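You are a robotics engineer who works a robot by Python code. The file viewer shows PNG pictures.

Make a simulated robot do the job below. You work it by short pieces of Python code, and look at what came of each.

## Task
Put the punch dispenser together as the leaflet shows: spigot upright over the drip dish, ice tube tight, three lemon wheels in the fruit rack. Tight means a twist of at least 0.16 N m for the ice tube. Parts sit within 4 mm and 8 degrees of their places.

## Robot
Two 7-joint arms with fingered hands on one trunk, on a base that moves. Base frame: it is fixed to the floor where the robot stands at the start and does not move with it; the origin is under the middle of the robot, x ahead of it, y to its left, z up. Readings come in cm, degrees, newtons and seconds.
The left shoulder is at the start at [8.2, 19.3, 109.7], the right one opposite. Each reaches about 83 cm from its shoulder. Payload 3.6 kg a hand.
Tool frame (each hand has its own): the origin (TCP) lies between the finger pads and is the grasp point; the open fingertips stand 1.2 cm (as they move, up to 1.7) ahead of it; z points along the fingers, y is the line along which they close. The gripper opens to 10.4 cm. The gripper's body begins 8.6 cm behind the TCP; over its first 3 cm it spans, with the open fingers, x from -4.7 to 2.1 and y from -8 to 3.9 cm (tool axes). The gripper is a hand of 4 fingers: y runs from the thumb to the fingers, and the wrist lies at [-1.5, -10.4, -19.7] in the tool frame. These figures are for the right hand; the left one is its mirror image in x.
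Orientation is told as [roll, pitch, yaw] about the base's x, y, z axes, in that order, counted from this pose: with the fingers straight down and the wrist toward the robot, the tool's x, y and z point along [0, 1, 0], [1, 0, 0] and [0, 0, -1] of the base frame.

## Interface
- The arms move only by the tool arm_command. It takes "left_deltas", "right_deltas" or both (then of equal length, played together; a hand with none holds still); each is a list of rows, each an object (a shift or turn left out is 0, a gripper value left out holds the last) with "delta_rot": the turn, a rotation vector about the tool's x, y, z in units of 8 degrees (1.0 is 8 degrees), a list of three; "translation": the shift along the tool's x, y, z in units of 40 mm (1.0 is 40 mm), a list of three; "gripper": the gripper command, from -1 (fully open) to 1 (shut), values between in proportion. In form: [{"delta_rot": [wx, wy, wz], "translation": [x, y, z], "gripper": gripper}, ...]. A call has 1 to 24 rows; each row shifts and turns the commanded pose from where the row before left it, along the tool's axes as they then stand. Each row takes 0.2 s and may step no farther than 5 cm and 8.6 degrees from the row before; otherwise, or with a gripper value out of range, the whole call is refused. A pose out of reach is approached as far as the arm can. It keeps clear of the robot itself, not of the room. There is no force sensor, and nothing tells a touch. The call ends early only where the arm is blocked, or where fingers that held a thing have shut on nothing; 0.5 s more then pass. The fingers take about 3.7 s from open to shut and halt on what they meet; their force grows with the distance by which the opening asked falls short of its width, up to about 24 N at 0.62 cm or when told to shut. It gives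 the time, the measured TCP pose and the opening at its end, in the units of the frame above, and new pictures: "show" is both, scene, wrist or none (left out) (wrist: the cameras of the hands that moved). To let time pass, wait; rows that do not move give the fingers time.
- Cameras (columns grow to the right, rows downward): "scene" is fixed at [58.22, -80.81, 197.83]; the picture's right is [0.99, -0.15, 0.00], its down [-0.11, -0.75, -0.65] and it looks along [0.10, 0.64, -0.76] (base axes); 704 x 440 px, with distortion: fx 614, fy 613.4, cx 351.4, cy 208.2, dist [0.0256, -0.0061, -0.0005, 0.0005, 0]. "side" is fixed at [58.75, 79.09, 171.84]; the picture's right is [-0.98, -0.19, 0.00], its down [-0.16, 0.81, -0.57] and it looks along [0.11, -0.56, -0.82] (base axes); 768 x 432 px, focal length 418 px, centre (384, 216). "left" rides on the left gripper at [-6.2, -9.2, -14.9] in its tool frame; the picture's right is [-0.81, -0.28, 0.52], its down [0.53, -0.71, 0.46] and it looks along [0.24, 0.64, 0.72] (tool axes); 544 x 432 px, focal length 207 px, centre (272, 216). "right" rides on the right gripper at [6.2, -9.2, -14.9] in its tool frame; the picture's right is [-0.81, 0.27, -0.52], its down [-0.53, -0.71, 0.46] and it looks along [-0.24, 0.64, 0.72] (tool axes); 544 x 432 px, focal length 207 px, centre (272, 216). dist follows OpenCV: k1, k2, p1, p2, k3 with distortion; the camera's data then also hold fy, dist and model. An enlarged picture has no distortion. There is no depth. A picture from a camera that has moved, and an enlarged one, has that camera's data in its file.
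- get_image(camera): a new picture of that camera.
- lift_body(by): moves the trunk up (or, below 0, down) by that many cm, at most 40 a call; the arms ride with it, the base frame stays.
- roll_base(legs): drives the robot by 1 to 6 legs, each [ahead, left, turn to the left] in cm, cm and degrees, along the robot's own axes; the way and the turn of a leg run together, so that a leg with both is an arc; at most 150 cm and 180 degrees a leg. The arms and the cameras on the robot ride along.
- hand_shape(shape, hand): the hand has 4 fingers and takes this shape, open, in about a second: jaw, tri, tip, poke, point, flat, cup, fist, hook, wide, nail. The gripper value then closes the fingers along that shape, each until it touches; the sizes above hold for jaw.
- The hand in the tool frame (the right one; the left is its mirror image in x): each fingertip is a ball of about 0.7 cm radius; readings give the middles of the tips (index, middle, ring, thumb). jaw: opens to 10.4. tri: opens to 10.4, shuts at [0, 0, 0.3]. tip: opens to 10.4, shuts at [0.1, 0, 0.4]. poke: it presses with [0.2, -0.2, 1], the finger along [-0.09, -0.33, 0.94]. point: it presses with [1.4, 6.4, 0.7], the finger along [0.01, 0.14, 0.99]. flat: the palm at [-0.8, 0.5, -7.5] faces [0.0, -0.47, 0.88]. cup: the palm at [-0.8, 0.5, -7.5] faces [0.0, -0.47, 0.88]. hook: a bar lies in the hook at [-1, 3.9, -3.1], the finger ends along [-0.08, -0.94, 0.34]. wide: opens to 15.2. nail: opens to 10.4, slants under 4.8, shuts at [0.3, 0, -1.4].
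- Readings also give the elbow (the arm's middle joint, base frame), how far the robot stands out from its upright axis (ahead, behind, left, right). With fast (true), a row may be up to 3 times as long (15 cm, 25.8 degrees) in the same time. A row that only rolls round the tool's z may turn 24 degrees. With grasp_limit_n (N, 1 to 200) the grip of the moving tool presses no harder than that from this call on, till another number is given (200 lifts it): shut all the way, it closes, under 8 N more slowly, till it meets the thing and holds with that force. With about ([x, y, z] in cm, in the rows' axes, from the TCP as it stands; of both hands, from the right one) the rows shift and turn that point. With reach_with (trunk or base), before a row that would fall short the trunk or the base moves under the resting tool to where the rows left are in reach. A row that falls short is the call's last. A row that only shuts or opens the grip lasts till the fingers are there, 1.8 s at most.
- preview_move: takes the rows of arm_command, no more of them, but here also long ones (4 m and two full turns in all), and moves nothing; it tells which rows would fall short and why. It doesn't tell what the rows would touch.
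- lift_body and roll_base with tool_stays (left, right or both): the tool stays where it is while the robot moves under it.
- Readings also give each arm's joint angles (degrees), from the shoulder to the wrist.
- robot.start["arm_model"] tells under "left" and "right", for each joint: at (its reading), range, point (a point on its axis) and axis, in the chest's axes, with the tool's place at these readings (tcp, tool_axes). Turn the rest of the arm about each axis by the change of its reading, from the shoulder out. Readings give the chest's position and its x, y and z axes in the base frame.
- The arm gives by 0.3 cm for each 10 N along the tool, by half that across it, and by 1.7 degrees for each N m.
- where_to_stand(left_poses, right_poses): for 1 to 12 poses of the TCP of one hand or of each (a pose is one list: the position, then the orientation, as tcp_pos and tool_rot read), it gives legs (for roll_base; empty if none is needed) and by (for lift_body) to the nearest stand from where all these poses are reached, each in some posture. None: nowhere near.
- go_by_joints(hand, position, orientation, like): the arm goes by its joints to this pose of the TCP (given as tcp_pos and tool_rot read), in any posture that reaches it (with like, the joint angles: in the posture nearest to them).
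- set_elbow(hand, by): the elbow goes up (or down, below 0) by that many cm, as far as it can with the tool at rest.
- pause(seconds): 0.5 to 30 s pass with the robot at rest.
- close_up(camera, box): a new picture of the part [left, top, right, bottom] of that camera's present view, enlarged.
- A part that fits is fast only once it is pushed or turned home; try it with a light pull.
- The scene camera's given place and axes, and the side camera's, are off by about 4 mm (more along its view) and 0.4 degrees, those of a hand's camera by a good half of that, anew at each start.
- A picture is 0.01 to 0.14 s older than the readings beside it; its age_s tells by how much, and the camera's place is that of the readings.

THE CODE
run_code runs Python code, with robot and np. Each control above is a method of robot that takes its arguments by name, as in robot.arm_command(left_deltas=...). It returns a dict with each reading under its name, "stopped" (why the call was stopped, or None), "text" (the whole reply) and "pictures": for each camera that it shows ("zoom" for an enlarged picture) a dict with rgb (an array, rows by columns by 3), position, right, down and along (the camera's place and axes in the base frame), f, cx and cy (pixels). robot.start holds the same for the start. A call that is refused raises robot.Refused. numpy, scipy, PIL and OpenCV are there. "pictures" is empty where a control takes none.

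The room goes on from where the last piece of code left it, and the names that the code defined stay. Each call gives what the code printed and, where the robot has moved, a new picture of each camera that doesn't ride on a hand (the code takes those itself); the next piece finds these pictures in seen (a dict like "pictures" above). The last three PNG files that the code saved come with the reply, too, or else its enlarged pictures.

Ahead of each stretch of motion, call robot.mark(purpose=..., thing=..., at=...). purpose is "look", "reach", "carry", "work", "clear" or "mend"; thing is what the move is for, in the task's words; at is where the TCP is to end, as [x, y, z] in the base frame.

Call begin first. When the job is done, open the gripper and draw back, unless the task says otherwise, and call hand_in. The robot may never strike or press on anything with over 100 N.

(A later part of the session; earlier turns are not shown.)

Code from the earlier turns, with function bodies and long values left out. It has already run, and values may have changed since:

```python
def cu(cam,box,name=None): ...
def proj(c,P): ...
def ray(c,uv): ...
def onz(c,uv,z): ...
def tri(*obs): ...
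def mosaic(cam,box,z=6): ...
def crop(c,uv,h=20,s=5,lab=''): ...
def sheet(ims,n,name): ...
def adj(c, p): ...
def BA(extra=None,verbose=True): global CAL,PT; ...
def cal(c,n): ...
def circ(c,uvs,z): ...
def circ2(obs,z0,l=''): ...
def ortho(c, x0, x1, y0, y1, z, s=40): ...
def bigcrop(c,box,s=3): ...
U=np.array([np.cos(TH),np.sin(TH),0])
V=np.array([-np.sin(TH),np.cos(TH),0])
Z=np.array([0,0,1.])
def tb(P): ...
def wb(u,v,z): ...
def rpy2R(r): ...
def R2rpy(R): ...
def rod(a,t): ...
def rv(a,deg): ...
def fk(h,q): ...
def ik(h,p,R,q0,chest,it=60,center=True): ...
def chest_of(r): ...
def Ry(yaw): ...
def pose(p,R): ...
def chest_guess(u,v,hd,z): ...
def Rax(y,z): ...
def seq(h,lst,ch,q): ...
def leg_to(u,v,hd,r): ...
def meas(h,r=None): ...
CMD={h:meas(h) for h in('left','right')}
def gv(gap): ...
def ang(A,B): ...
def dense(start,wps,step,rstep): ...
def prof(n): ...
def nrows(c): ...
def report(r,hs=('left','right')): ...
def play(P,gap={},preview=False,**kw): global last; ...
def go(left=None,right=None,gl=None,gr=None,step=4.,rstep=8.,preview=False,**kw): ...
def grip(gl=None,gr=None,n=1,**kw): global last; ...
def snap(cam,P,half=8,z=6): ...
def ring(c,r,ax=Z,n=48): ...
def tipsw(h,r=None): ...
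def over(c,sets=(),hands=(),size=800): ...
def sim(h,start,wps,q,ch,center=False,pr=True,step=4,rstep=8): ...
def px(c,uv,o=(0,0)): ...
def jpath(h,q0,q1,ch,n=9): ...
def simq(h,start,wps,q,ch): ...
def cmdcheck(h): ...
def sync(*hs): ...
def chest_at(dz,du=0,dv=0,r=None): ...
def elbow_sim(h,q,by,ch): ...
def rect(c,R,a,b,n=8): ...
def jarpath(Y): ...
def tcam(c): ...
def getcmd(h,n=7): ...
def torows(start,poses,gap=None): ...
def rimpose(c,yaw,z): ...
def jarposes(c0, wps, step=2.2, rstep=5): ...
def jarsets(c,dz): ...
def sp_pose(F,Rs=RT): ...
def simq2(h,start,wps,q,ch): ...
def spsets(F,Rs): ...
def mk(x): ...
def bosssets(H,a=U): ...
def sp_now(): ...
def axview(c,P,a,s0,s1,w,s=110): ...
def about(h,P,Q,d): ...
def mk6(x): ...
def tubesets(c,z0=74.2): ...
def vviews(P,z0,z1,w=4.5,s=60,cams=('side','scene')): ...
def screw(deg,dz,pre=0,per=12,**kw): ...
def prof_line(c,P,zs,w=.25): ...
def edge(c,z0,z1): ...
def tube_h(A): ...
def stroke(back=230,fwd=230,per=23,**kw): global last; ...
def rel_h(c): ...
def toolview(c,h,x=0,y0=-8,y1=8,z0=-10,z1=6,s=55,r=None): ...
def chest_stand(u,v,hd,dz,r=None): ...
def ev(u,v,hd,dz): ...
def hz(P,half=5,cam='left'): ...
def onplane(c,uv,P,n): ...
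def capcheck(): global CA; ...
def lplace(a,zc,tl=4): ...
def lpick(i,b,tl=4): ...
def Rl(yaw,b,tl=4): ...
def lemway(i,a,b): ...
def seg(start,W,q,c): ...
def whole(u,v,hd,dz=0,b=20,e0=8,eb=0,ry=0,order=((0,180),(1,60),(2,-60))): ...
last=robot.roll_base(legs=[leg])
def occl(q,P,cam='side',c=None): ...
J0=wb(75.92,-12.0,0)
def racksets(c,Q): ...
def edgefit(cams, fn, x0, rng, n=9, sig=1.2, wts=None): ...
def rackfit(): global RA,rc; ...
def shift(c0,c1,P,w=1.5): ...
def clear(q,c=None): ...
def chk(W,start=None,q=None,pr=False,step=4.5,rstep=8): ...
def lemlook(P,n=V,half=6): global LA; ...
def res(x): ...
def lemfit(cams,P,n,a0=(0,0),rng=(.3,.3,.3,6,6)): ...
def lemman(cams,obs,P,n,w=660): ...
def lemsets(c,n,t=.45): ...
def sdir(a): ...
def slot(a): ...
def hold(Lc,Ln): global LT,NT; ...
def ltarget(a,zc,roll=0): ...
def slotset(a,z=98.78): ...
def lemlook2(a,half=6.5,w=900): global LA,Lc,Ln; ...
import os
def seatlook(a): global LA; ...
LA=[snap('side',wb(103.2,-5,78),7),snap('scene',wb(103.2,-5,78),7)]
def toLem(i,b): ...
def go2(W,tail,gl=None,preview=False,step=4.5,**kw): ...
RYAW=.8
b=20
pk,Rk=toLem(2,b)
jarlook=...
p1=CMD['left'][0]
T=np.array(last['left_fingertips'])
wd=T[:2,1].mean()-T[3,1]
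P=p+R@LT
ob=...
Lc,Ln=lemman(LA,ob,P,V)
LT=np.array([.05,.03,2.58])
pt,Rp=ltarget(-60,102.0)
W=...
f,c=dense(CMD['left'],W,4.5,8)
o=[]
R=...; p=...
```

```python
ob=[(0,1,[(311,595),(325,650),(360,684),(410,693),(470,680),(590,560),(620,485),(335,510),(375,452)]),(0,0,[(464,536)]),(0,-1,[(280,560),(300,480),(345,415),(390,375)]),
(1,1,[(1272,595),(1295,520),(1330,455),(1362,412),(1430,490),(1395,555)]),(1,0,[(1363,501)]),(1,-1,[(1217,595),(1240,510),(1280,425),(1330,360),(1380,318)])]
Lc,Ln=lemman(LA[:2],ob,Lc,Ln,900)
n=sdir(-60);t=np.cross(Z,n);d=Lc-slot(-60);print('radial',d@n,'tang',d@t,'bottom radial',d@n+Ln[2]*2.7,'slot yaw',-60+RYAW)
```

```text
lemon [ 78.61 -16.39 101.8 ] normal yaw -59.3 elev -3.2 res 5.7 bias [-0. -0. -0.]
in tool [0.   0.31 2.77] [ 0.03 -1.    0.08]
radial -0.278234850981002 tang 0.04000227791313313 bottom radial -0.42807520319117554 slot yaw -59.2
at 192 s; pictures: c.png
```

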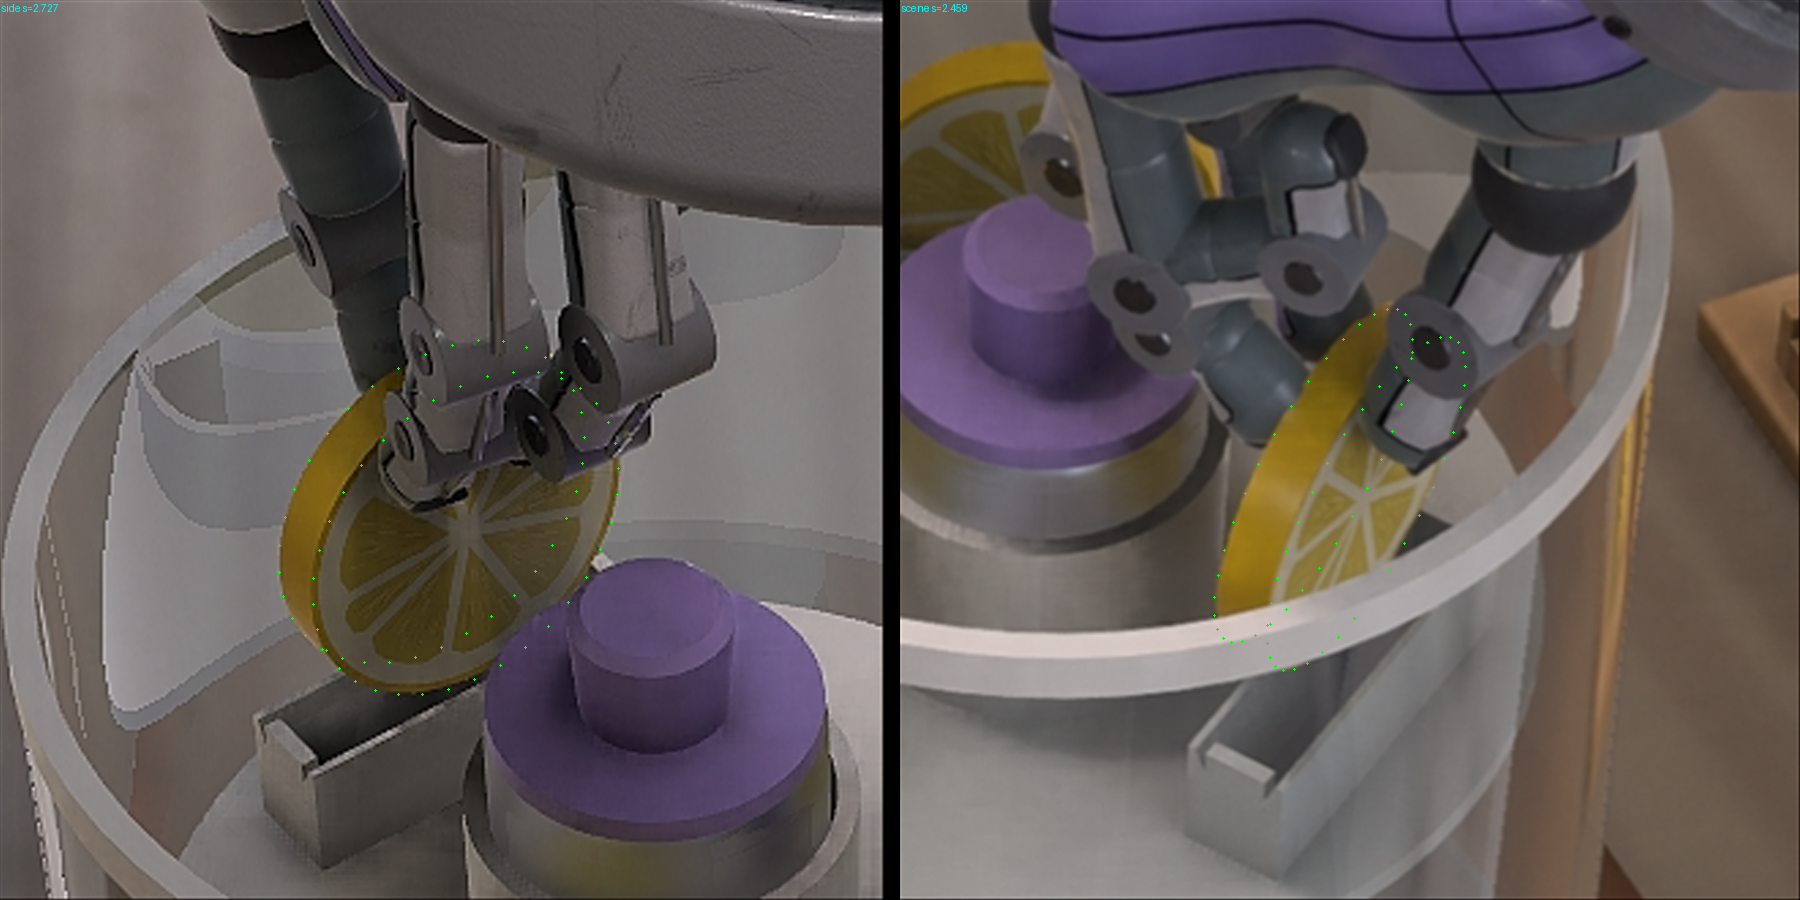

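```python
hold(Lc,Ln);pt,Rp=ltarget(-60,101.75)
go(left=[(pt,Rp)],rstep=2)
lemlook2(-60)
```

```text
t 192.3 stopped None chest [35.34, 4.98, 127.62]
left pos [ 80.18   6.87 104.45] tb [ 78.74 -16.6  104.45] rot [0.0, 4.3, 139.4] gap 0.21 err [-0.07  0.11 -0.09] [0.2  0.02 0.01]
   q [113.9, 12.2, -106.5, 71.0, 114.7, -108.5, -156.3] elb [ 74.54   2.61 130.02] tips [[-0.92, 0.96, 0.36], [0.82, 0.98, 0.41], [2.63, -0.35, -6.55], [0.1, -0.9, 0.41]]
["left joints allow a turn about the tool's z of: [20.0, -150.0]"]
at 192 s; pictures: scene, side, a.png, b.png
```

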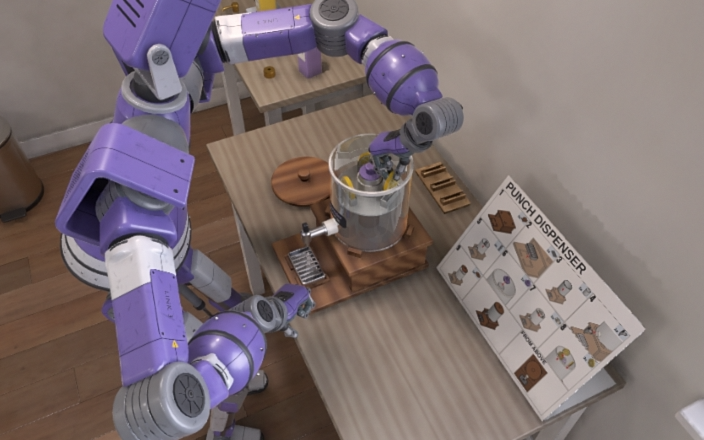

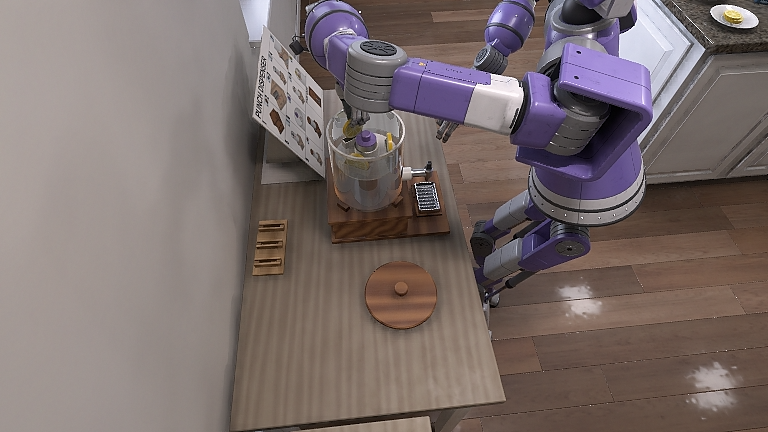

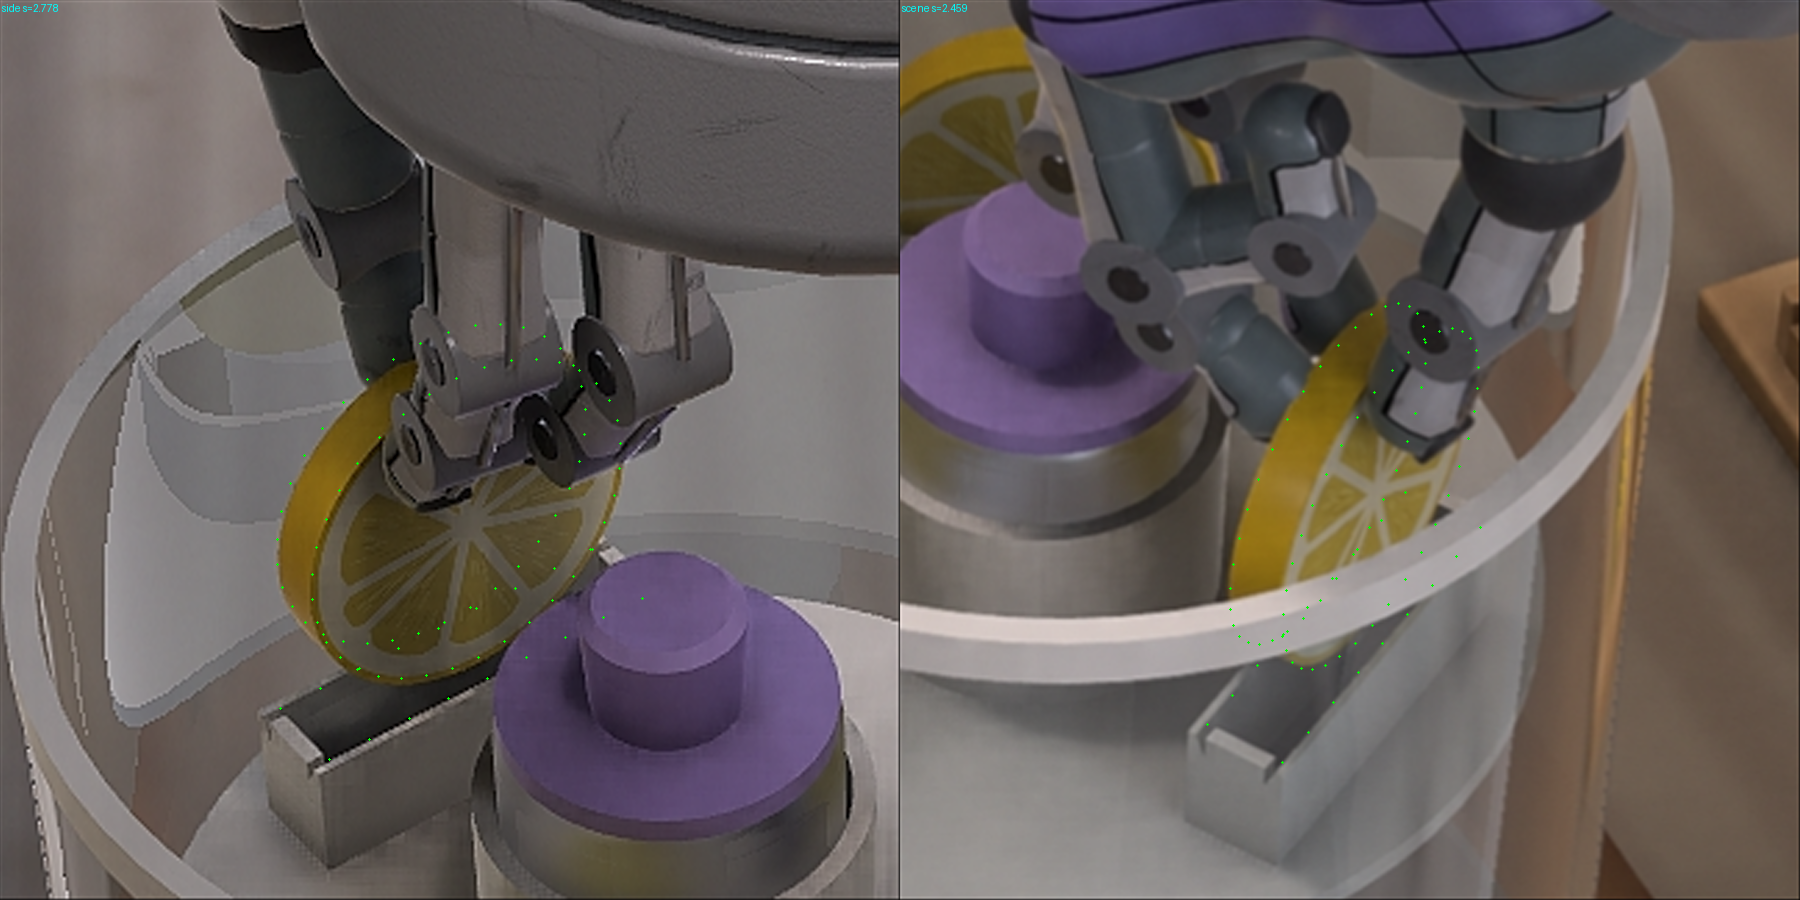

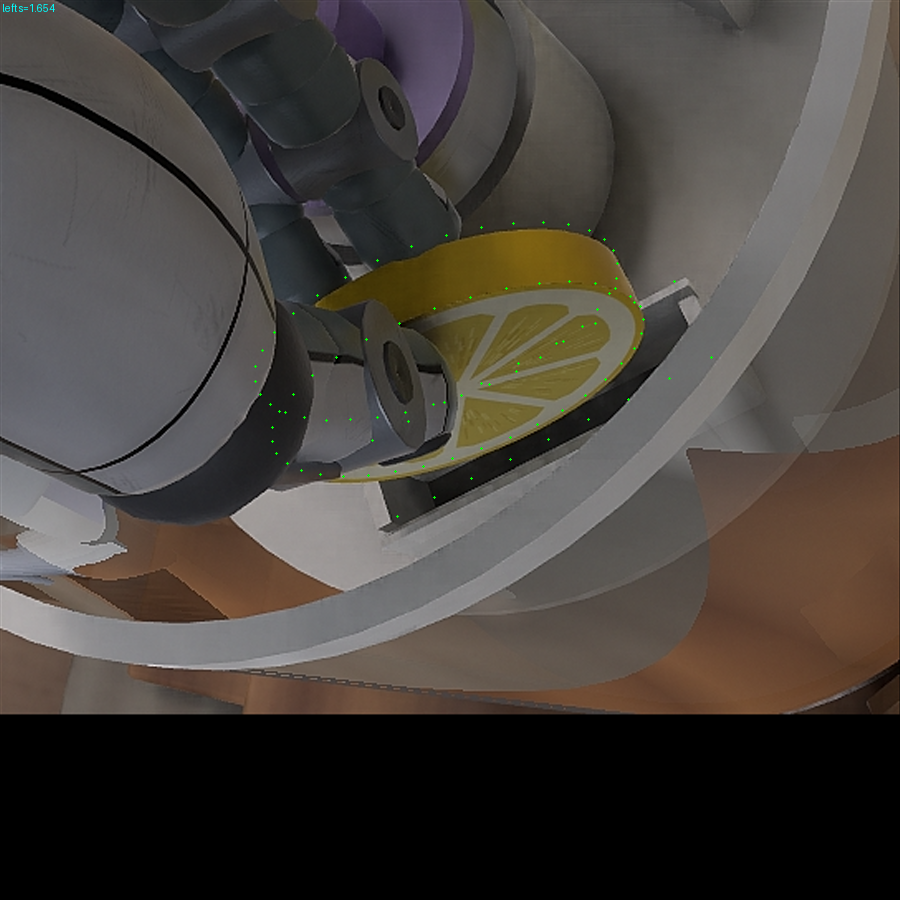

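```python
play({'left':[(pt-Z*d+n*.05,Rp) for d in(.4,.85,1.3,1.65)]})
lemlook2(-60);os.remove('b.png')
```

```text
t 193.4 stopped None chest [35.36, 4.97, 127.62]
left pos [ 80.37   6.87 102.91] tb [ 78.93 -16.65 102.91] rot [0.0, 4.2, 139.4] gap 0.21 err [0.09 0.15 0.02] [0.26 0.09 0.01]
   q [112.2, 11.9, -106.9, 70.2, 113.4, -107.5, -157.0] elb [ 74.61   2.19 128.79] tips [[-0.83, 0.97, 0.37], [0.79, 0.98, 0.44], [2.63, -0.35, -6.55], [0.1, -0.9, 0.41]]
["left joints allow a turn about the tool's z of: [20.0, -140.0]"]
at 193 s; pictures: scene, side, a.png
```

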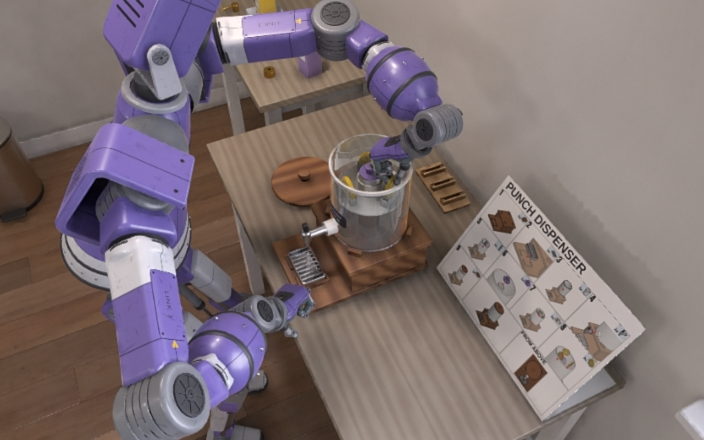

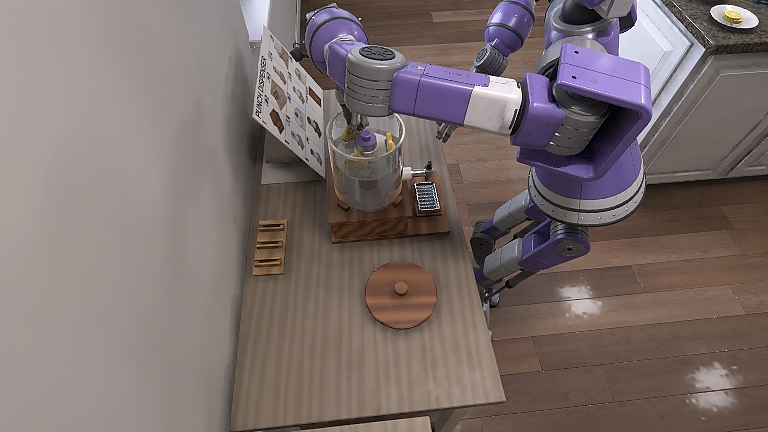

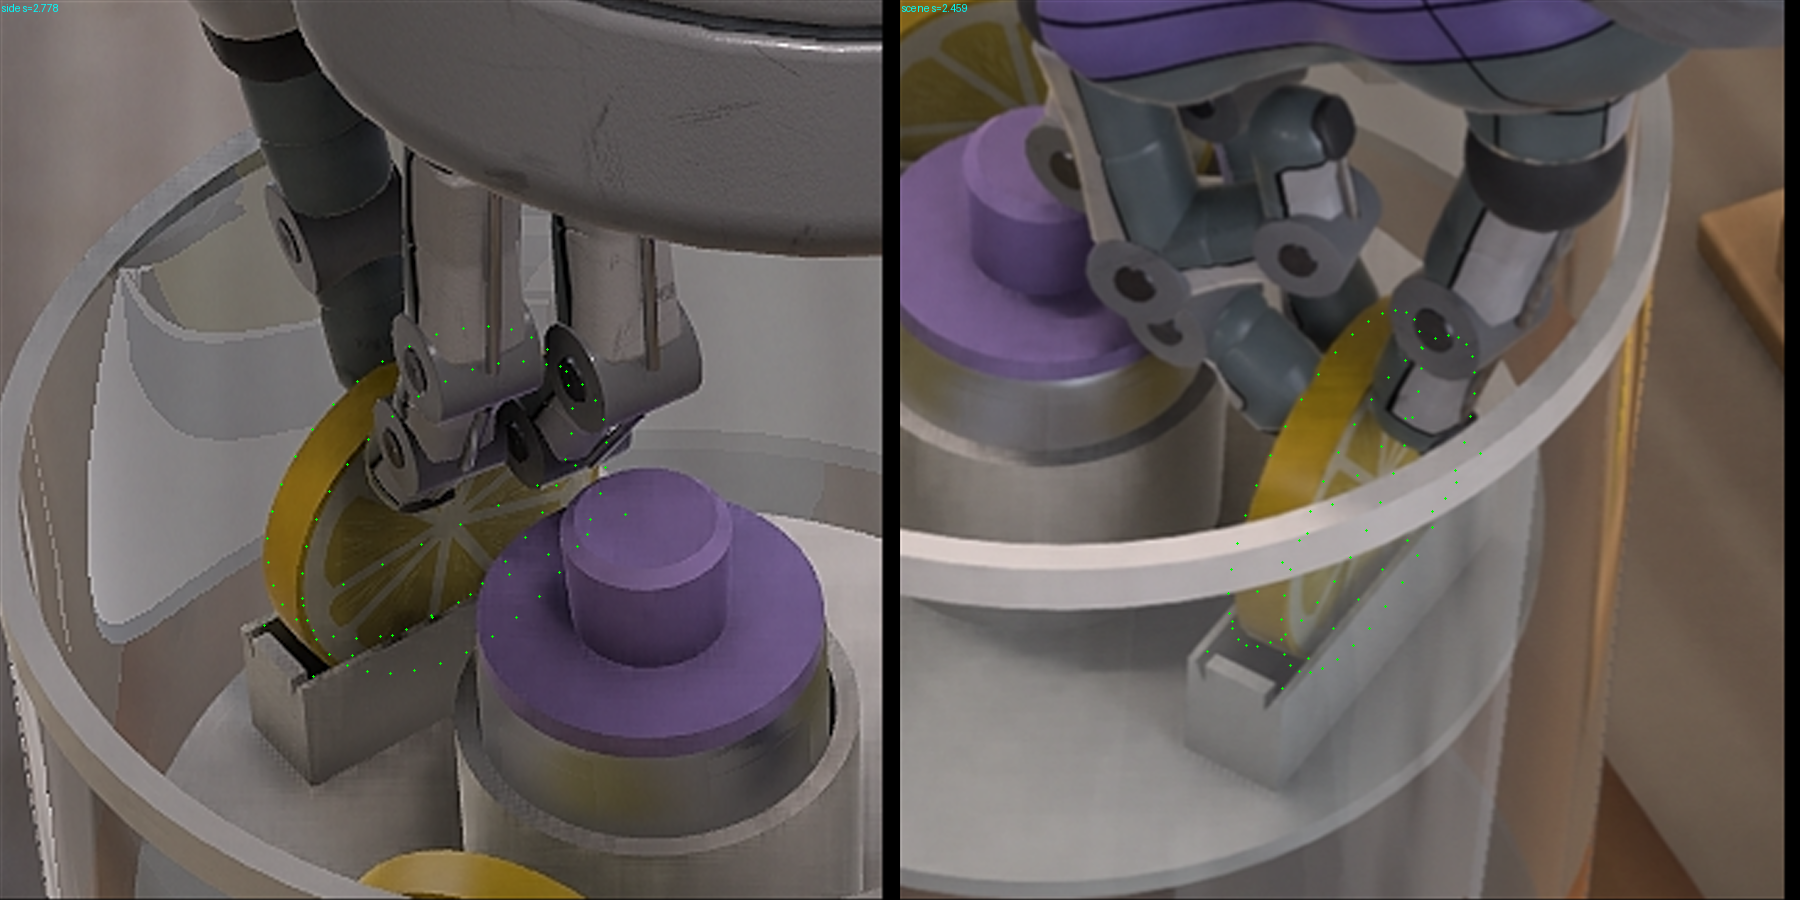

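```python
p1=CMD['left'][0]
robot.mark(purpose='clear',thing='third lemon wheel',at=[float(a) for a in p1+Z*5])
play({'left':[(p1-n*.15,Rp)]*3},{'left':1.35})
seatlook(-60)
LD=np.array([62.8,35.35,0])
B_=[snap('side',LD+Z*76,10.5),snap('scene',LD+Z*76,10.5)]
sheet([over(c,[ring(LD+Z*75.7,9.09)],size=950) for c in B_],2,'b.png')
K_,ims=vviews(LD,74.5,80.5,3.5,120);sheet(ims,2,'c.png')
```

```text
t 194.5 stopped None chest [35.35, 4.96, 127.62]
left pos [ 80.29   7.   102.74] tb [ 78.89 -16.51 102.74] rot [0.0, 4.2, 139.4] gap 1.0 err [ 0.12  0.18 -0.15] [0.26 0.09 0.01]
   q [112.1, 12.2, -106.8, 70.6, 113.3, -107.4, -156.8] elb [ 74.64   2.42 129.03] tips [[-0.88, 1.44, 0.38], [0.77, 1.4, 0.43], [2.56, -0.54, -6.11], [0.08, -1.63, 0.41]]
["left joints allow a turn about the tool's z of: [20.0, -140.0]"]
side [-0.98  0.2   0.  ]
scene [ 0.95 -0.33  0.  ]
at 194 s; pictures: scene, side, a.png, b.png, c.png
```

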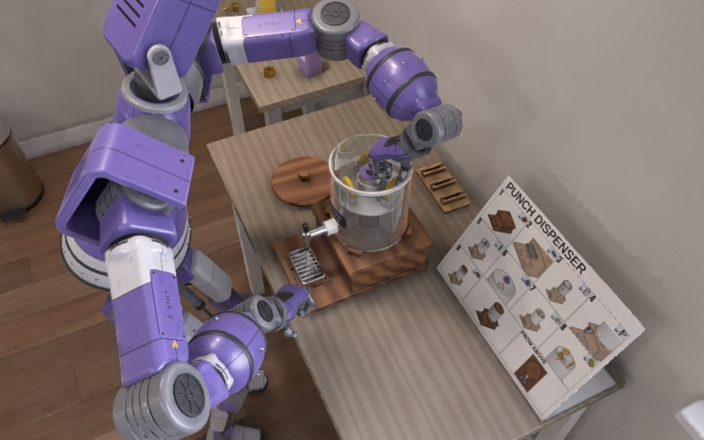

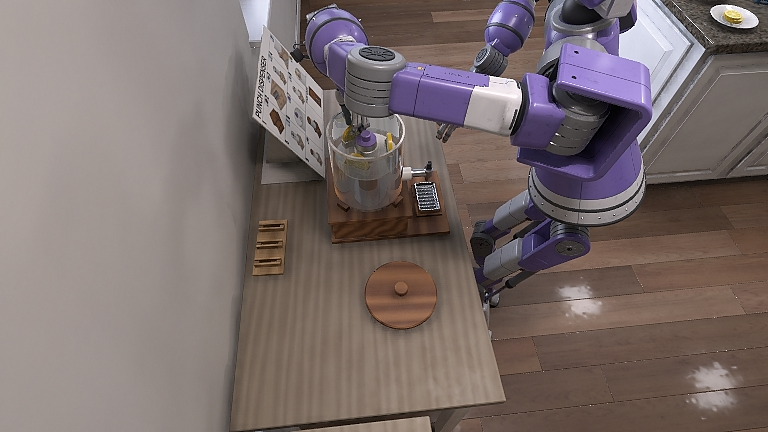

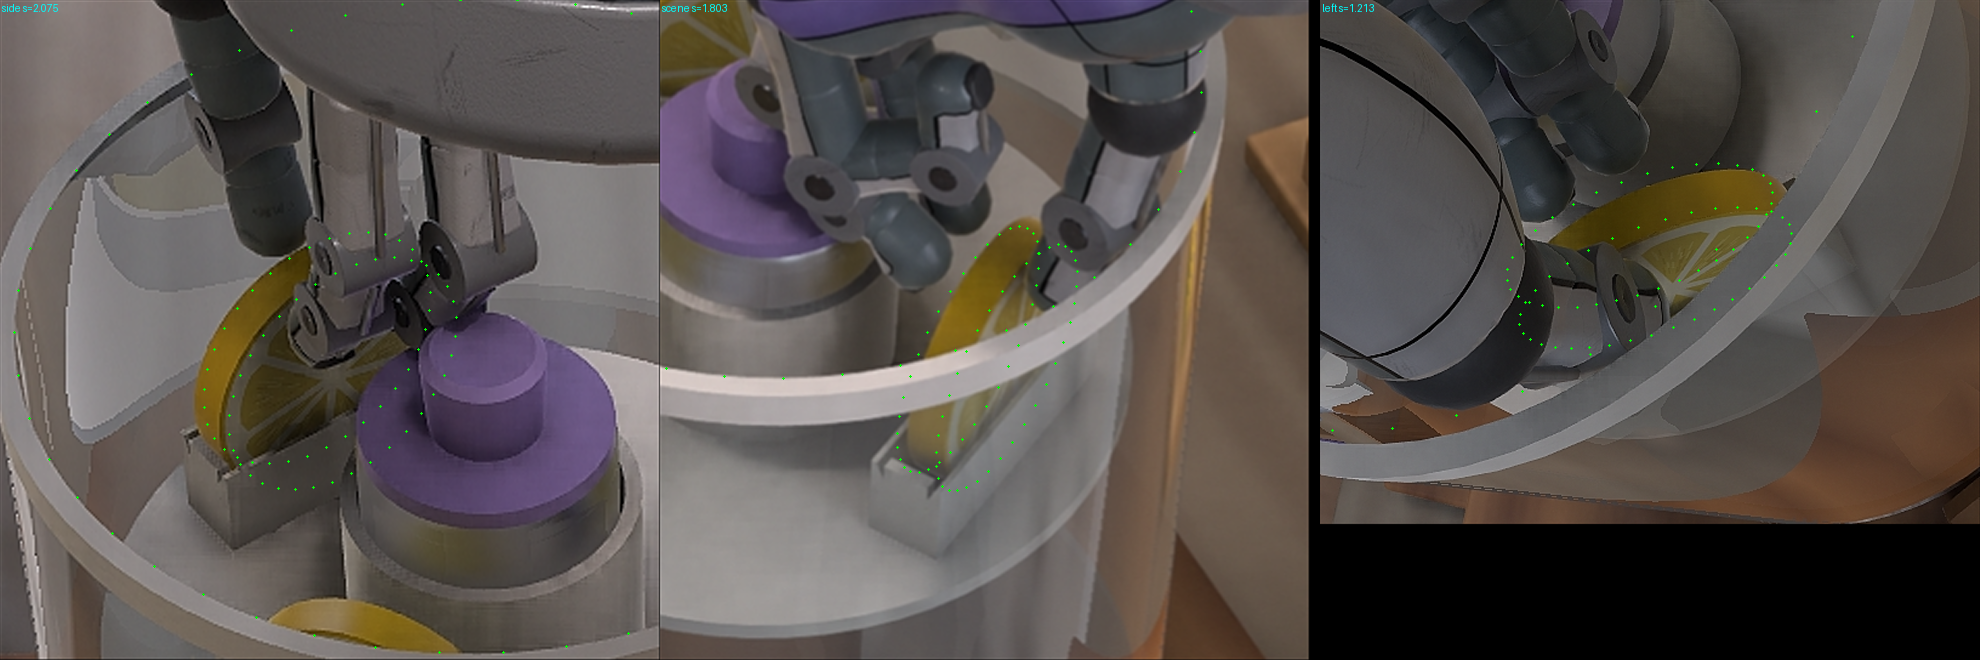

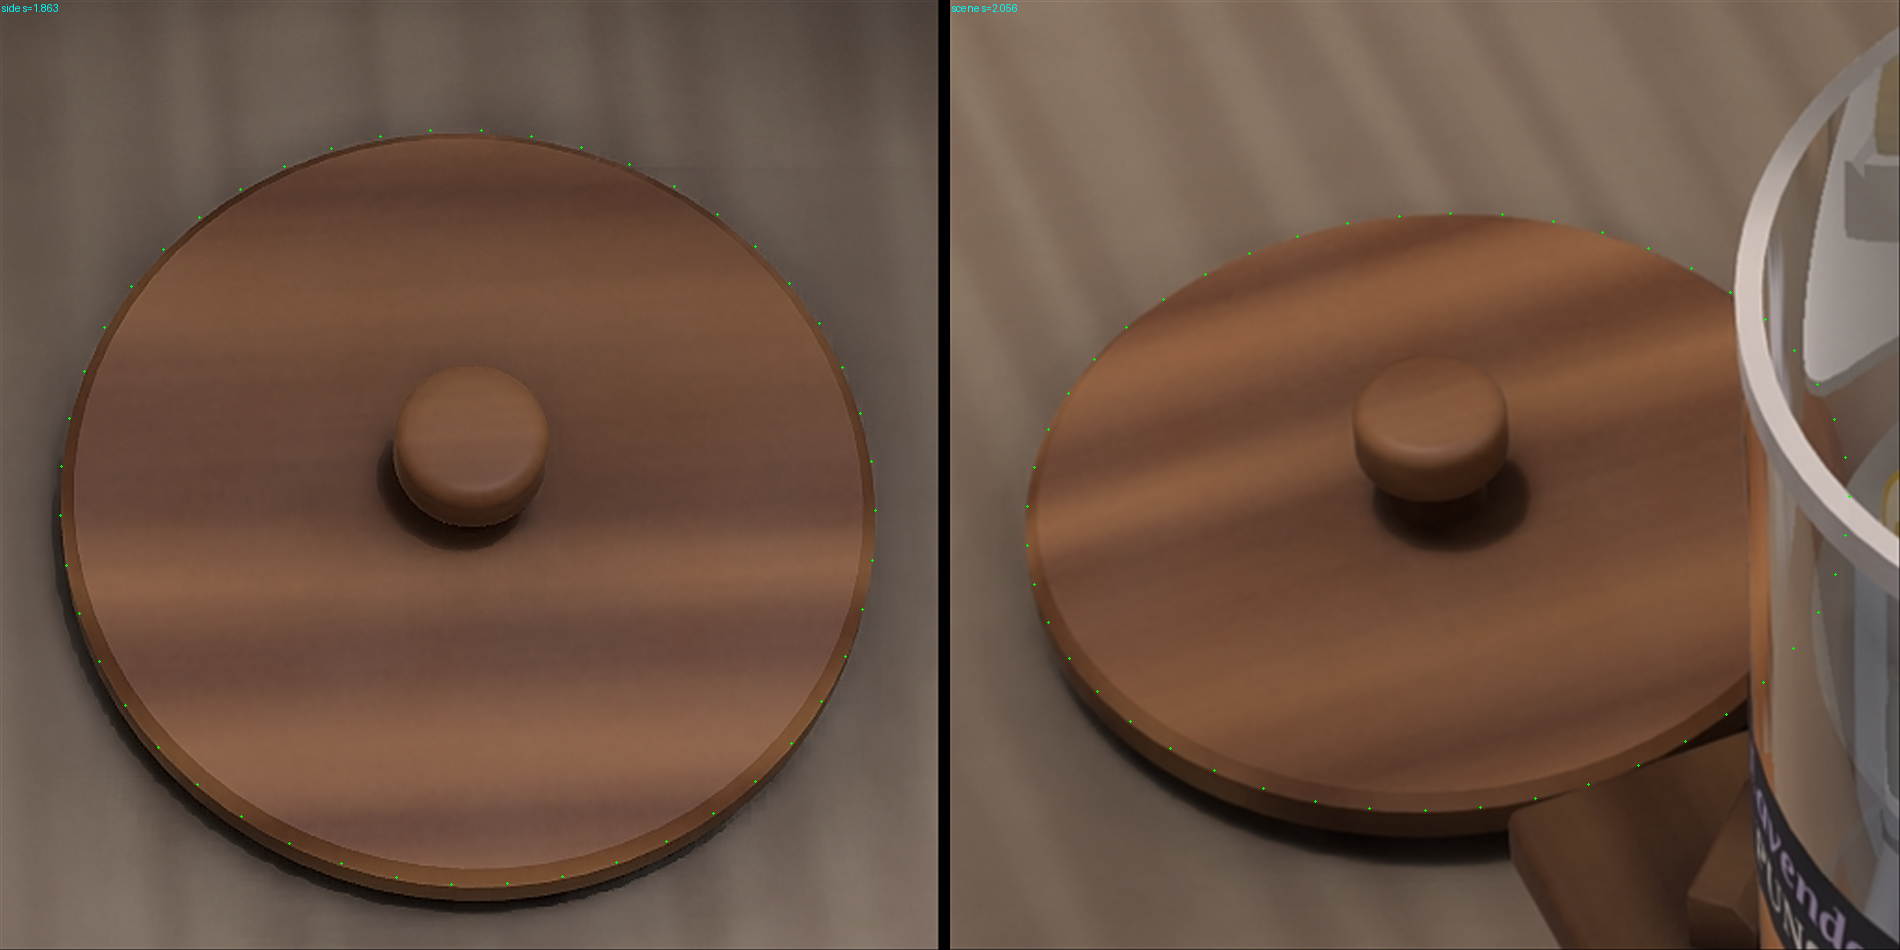

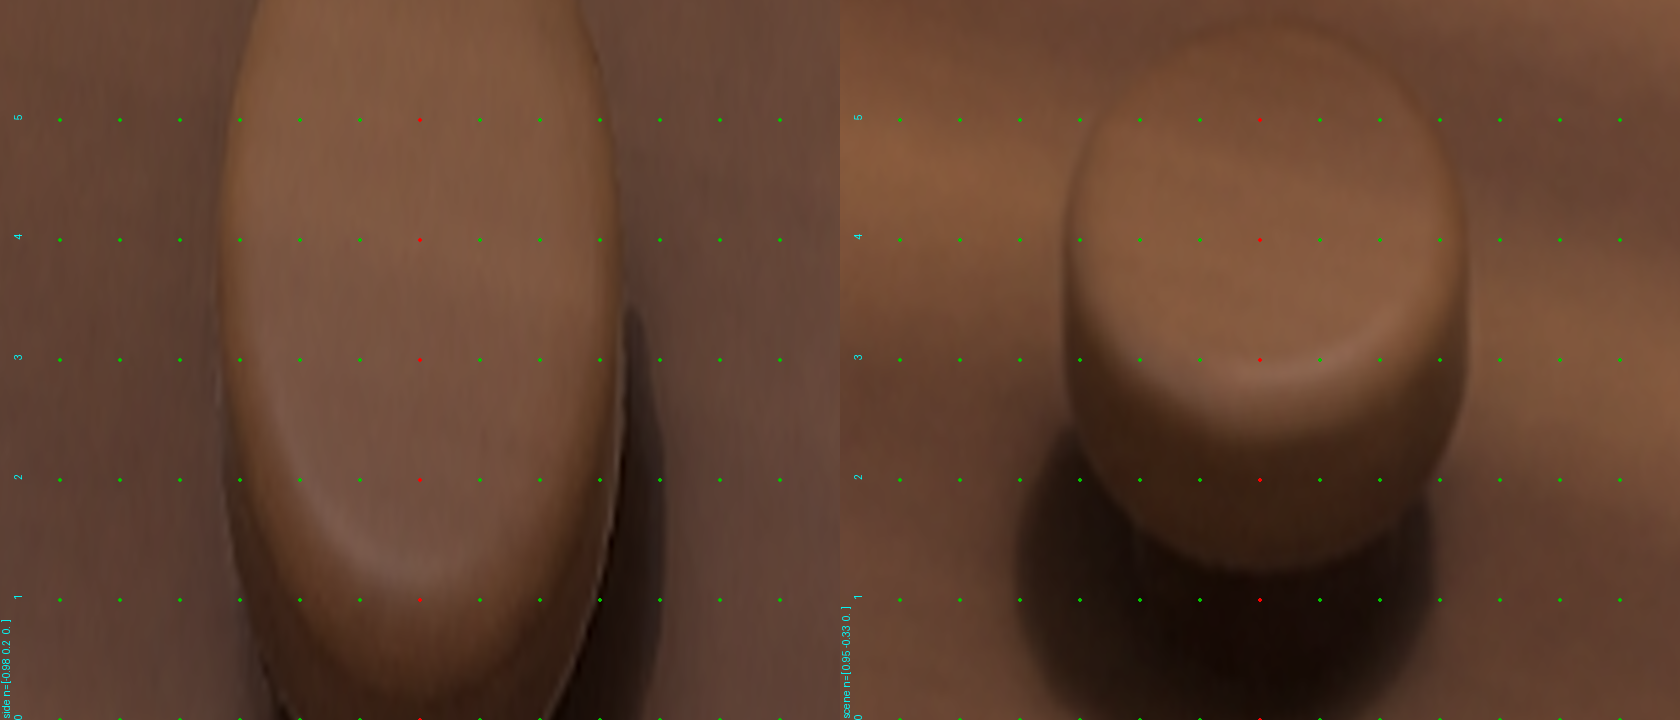

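```python
o=(950,0)
ld=circ2([(B_[0],px(B_[0],[(74,500),(863,505),(460,138),(470,869),(185,757),(760,752)])),(B_[1],px(B_[1],[(1037,520),(1440,792),(1460,214),(1160,728),(1700,712)],o))],75.9,'lid top')
LD=np.array([*ld[:2],0]);p1,Rp=CMD['left']
for ly,py in((-130,-130),(-100,-100),(-70,-70),(-40,-30)):
    W=[(p1+Z*2+n*.1,Rp),(p1+Z*4.3+V*.5,Rl(-230,0,5)),(wb(78,-8,108.5),Rl(-238+(ly+238)*.3,0,5)),(wb(75,7,102),Rl(-238+(ly+238)*.62,0,2)),(LD+Z*86,Ry(ly-12)),(LD+Z*78.07,Ry(ly))]
    print(ly);q=chk(W)
    W2=[(LD+Z*84,Ry(ly)),(wb(73,11,103),Ry(ly)),(wb(75,2,111),Ry(py)),(J0+Z*110.5+V*1.5,Ry(py)),(J0+Z*109.4,Ry(py))]
    q=chk(W2,W[-1],q);print([occl(q,J0+Z*106+9*rv(Z,a)@U) for a in range(0,360,45)])
```

```text
lid top [62.79 35.37 75.9   8.81] 0.11
-130
16 rows; end [  86.   73. -125.   93.  134.  -44. -124.] min [  86.   12. -125.   71.  115. -109. -156.] max [ 119.   82. -104.  110.  134.  -44. -111.] (np.float64(8.1), 'heel-jar')
13 rows; end [ 120.   49. -103.  102.  130.  -65.  -63.] min [  90.   49. -125.   96.  120.  -80. -120.] max [ 124.   91. -103.  116.  131.  -46.  -63.] (np.float64(12.2), 'heel-jar')
[np.float64(0.1), np.float64(0.9), np.float64(-2.4), np.float64(-3.5), np.float64(-0.7), np.float64(-0.0), np.float64(-3.7), np.float64(-3.2)]
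-100
19 rows; end [  87.   80. -131.   99.  150.  -25. -117.] min [  87.   12. -132.   71.  115. -109. -156.] max [ 119.   92. -104.  113.  150.  -25.  -96.] (np.float64(8.1), 'heel-jar')
13 rows; end [ 121.   56. -103.  116.  110.  -51.  -24.] min [  94.   56. -134.  103.  110.  -67. -109.] max [ 124.  102. -101.  125.  141.  -27.  -24.] (np.float64(12.2), 'heel-jar')
[np.float64(1.2), np.float64(1.4), np.float64(-1.2), np.float64(-3.3), np.float64(-1.2), np.float64(-2.5), np.float64(-4.9), np.float64(-1.3)]
-70
23 rows; end [  37.   86.  -82.  108.  164.   -4. -114.] min [  37.   12. -140.   71.  112. -109. -156.] max [120. 101. -82. 120. 164.  -4. -71.] (np.float64(8.1), 'heel-jar')
13 rows; end [-13. 147.  16. 128. 117.  -2.  12.] min [-13.  89. -87. 112. 117. -24. -96.] max [ 44. 147.  16. 136. 147.  -2.  12.] (np.float64(12.2), 'heel-jar')
[np.float64(7.4), np.float64(8.9), np.float64(8.0), np.float64(5.6), np.float64(2.6), np.float64(0.4), np.float64(-0.0), np.float64(3.9)]
-40
27 rows; end [  92.   82. -147.  117.  -40.  -29.  117.] min [  92.   12. -147.   71.  -40. -109. -156.] max [ 121.  109. -104.  129.  131.  -16.  117.] (np.float64(8.1), 'heel-jar')
13 rows; end [ 89.  47. -66. 135.  53. -97.  72.] min [  76.   47. -147.  121.  -31.  -97.   35.] max [ 97. 111. -58. 144.  68. -22. 105.] (np.float64(12.2), 'heel-jar')
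[np.float64(6.8), np.float64(5.1), np.float64(0.3), np.float64(-2.8), np.float64(-4.2), np.float64(-3.7), np.float64(0.9), np.float64(5.2)]
at 194 s; pictures: none, as the robot has not moved
```

```python
ly=-140
W=[(p1+Z*2+n*.1,Rp),(p1+Z*4.5+V*.5,Rl(-230,0,5)),(wb(78.5,-6,108.5),Rl(-205,0,5)),(wb(75.5,7.5,101.5),Rl(-175,0,2)),(LD+Z*87,Ry(ly-8)),(LD+Z*80.5,Ry(ly))]
tail=[(LD+Z*79.1,Ry(ly)),(LD+Z*78.07,Ry(ly))]
q=chk(W+tail)
for py in(-140,-155,-170):
    W2=[(LD+Z*84,Ry(ly)),(wb(73,11,103),Ry(ly)),(wb(75,2,111),Ry(py)),(J0+Z*110.5+V*1.5,Ry(py)),(J0+Z*109.4,Ry(py))]
    q2=chk(W2,tail[-1],q);print(np.array([occl(q2,J0+Z*106+9*rv(Z,a)@U) for a in range(0,360,45)]))
if go2(W,tail,preview=True):
    robot.mark(purpose='reach',thing='lid',at=[float(a) for a in tail[-1][0]])
    go2(W,tail,gl=(4.8,3))
    jarlook((180,60,-60))
    B_=[snap('side',LD+Z*78,6),snap('scene',LD+Z*78,6),hz(LD+Z*78,5)]
    sheet([over(c,[ring(LD+Z*77.9,1.68)],['left'],size=660) for c in B_],3,'b.png')
```

```text
16 rows; end [  87.   71. -124.   91.  130.  -49. -127.] min [  87.   12. -124.   71.  115. -110. -156.] max [ 120.   81. -104.  109.  130.  -49. -115.] (np.float64(8.1), 'heel-jar')
13 rows; end [ 120.   45. -104.   98.  134.  -71.  -73.] min [  90.   45. -125.   95.  120.  -84. -124.] max [ 125.   87. -104.  114.  134.  -51.  -73.] (np.float64(12.2), 'heel-jar')
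[ 0.3  0.7 -3.2 -4.4 -1.6 -0.1 -3.2 -3. ]
13 rows; end [ 119.   40. -104.   92.  136.  -80.  -87.] min [  90.   40. -125.   92.  120.  -90. -124.] max [ 124.   87. -103.  114.  137.  -51.  -87.] (np.float64(12.2), 'heel-jar')
[ 1.3  0.2 -2.8 -3.4 -2.2 -1.5 -2.9 -2.2]
14 rows; end [ 118.   35. -103.   87.  136.  -89.  -99.] min [  90.   35. -125.   87.  120.  -96. -124.] max [ 123.   87. -103.  114.  137.  -51.  -94.] (np.float64(12.2), 'heel-jar')
[ 1.2  0.5 -1.3 -1.7 -3.1 -2.7 -2.9 -1.1]
17 rows: every row is in reach
left fingertips at the last pose, as now bent (base frame): [[61.4, 34.7, 77.6], [62.7, 33.8, 77.6], [65.3, 34.4, 84.2], [63.8, 36.7, 77.6]]
t 198.3 stopped None chest [35.39, 4.97, 127.55]
left pos [62.93 35.35 77.7 ] tb [70.46 15.65 77.7 ] rot [0.1, 0.0, -123.2] gap 4.57 err [ 0.14 -0.02 -0.37] [-0.05 -0.08  0.  ]
   q [83.3, 70.6, -120.3, 90.5, 128.7, -50.1, -126.5] elb [ 66.39  33.19 120.41] tips [[-0.79, 3.12, 0.35], [0.87, 3.07, 0.42], [2.52, -0.69, -5.64], [0.0, -3.16, 0.28]]
["left joints allow a turn about the tool's z of: [150.0, -60.0]"]
at 198 s; pictures: scene, side, a.png, b.png
```

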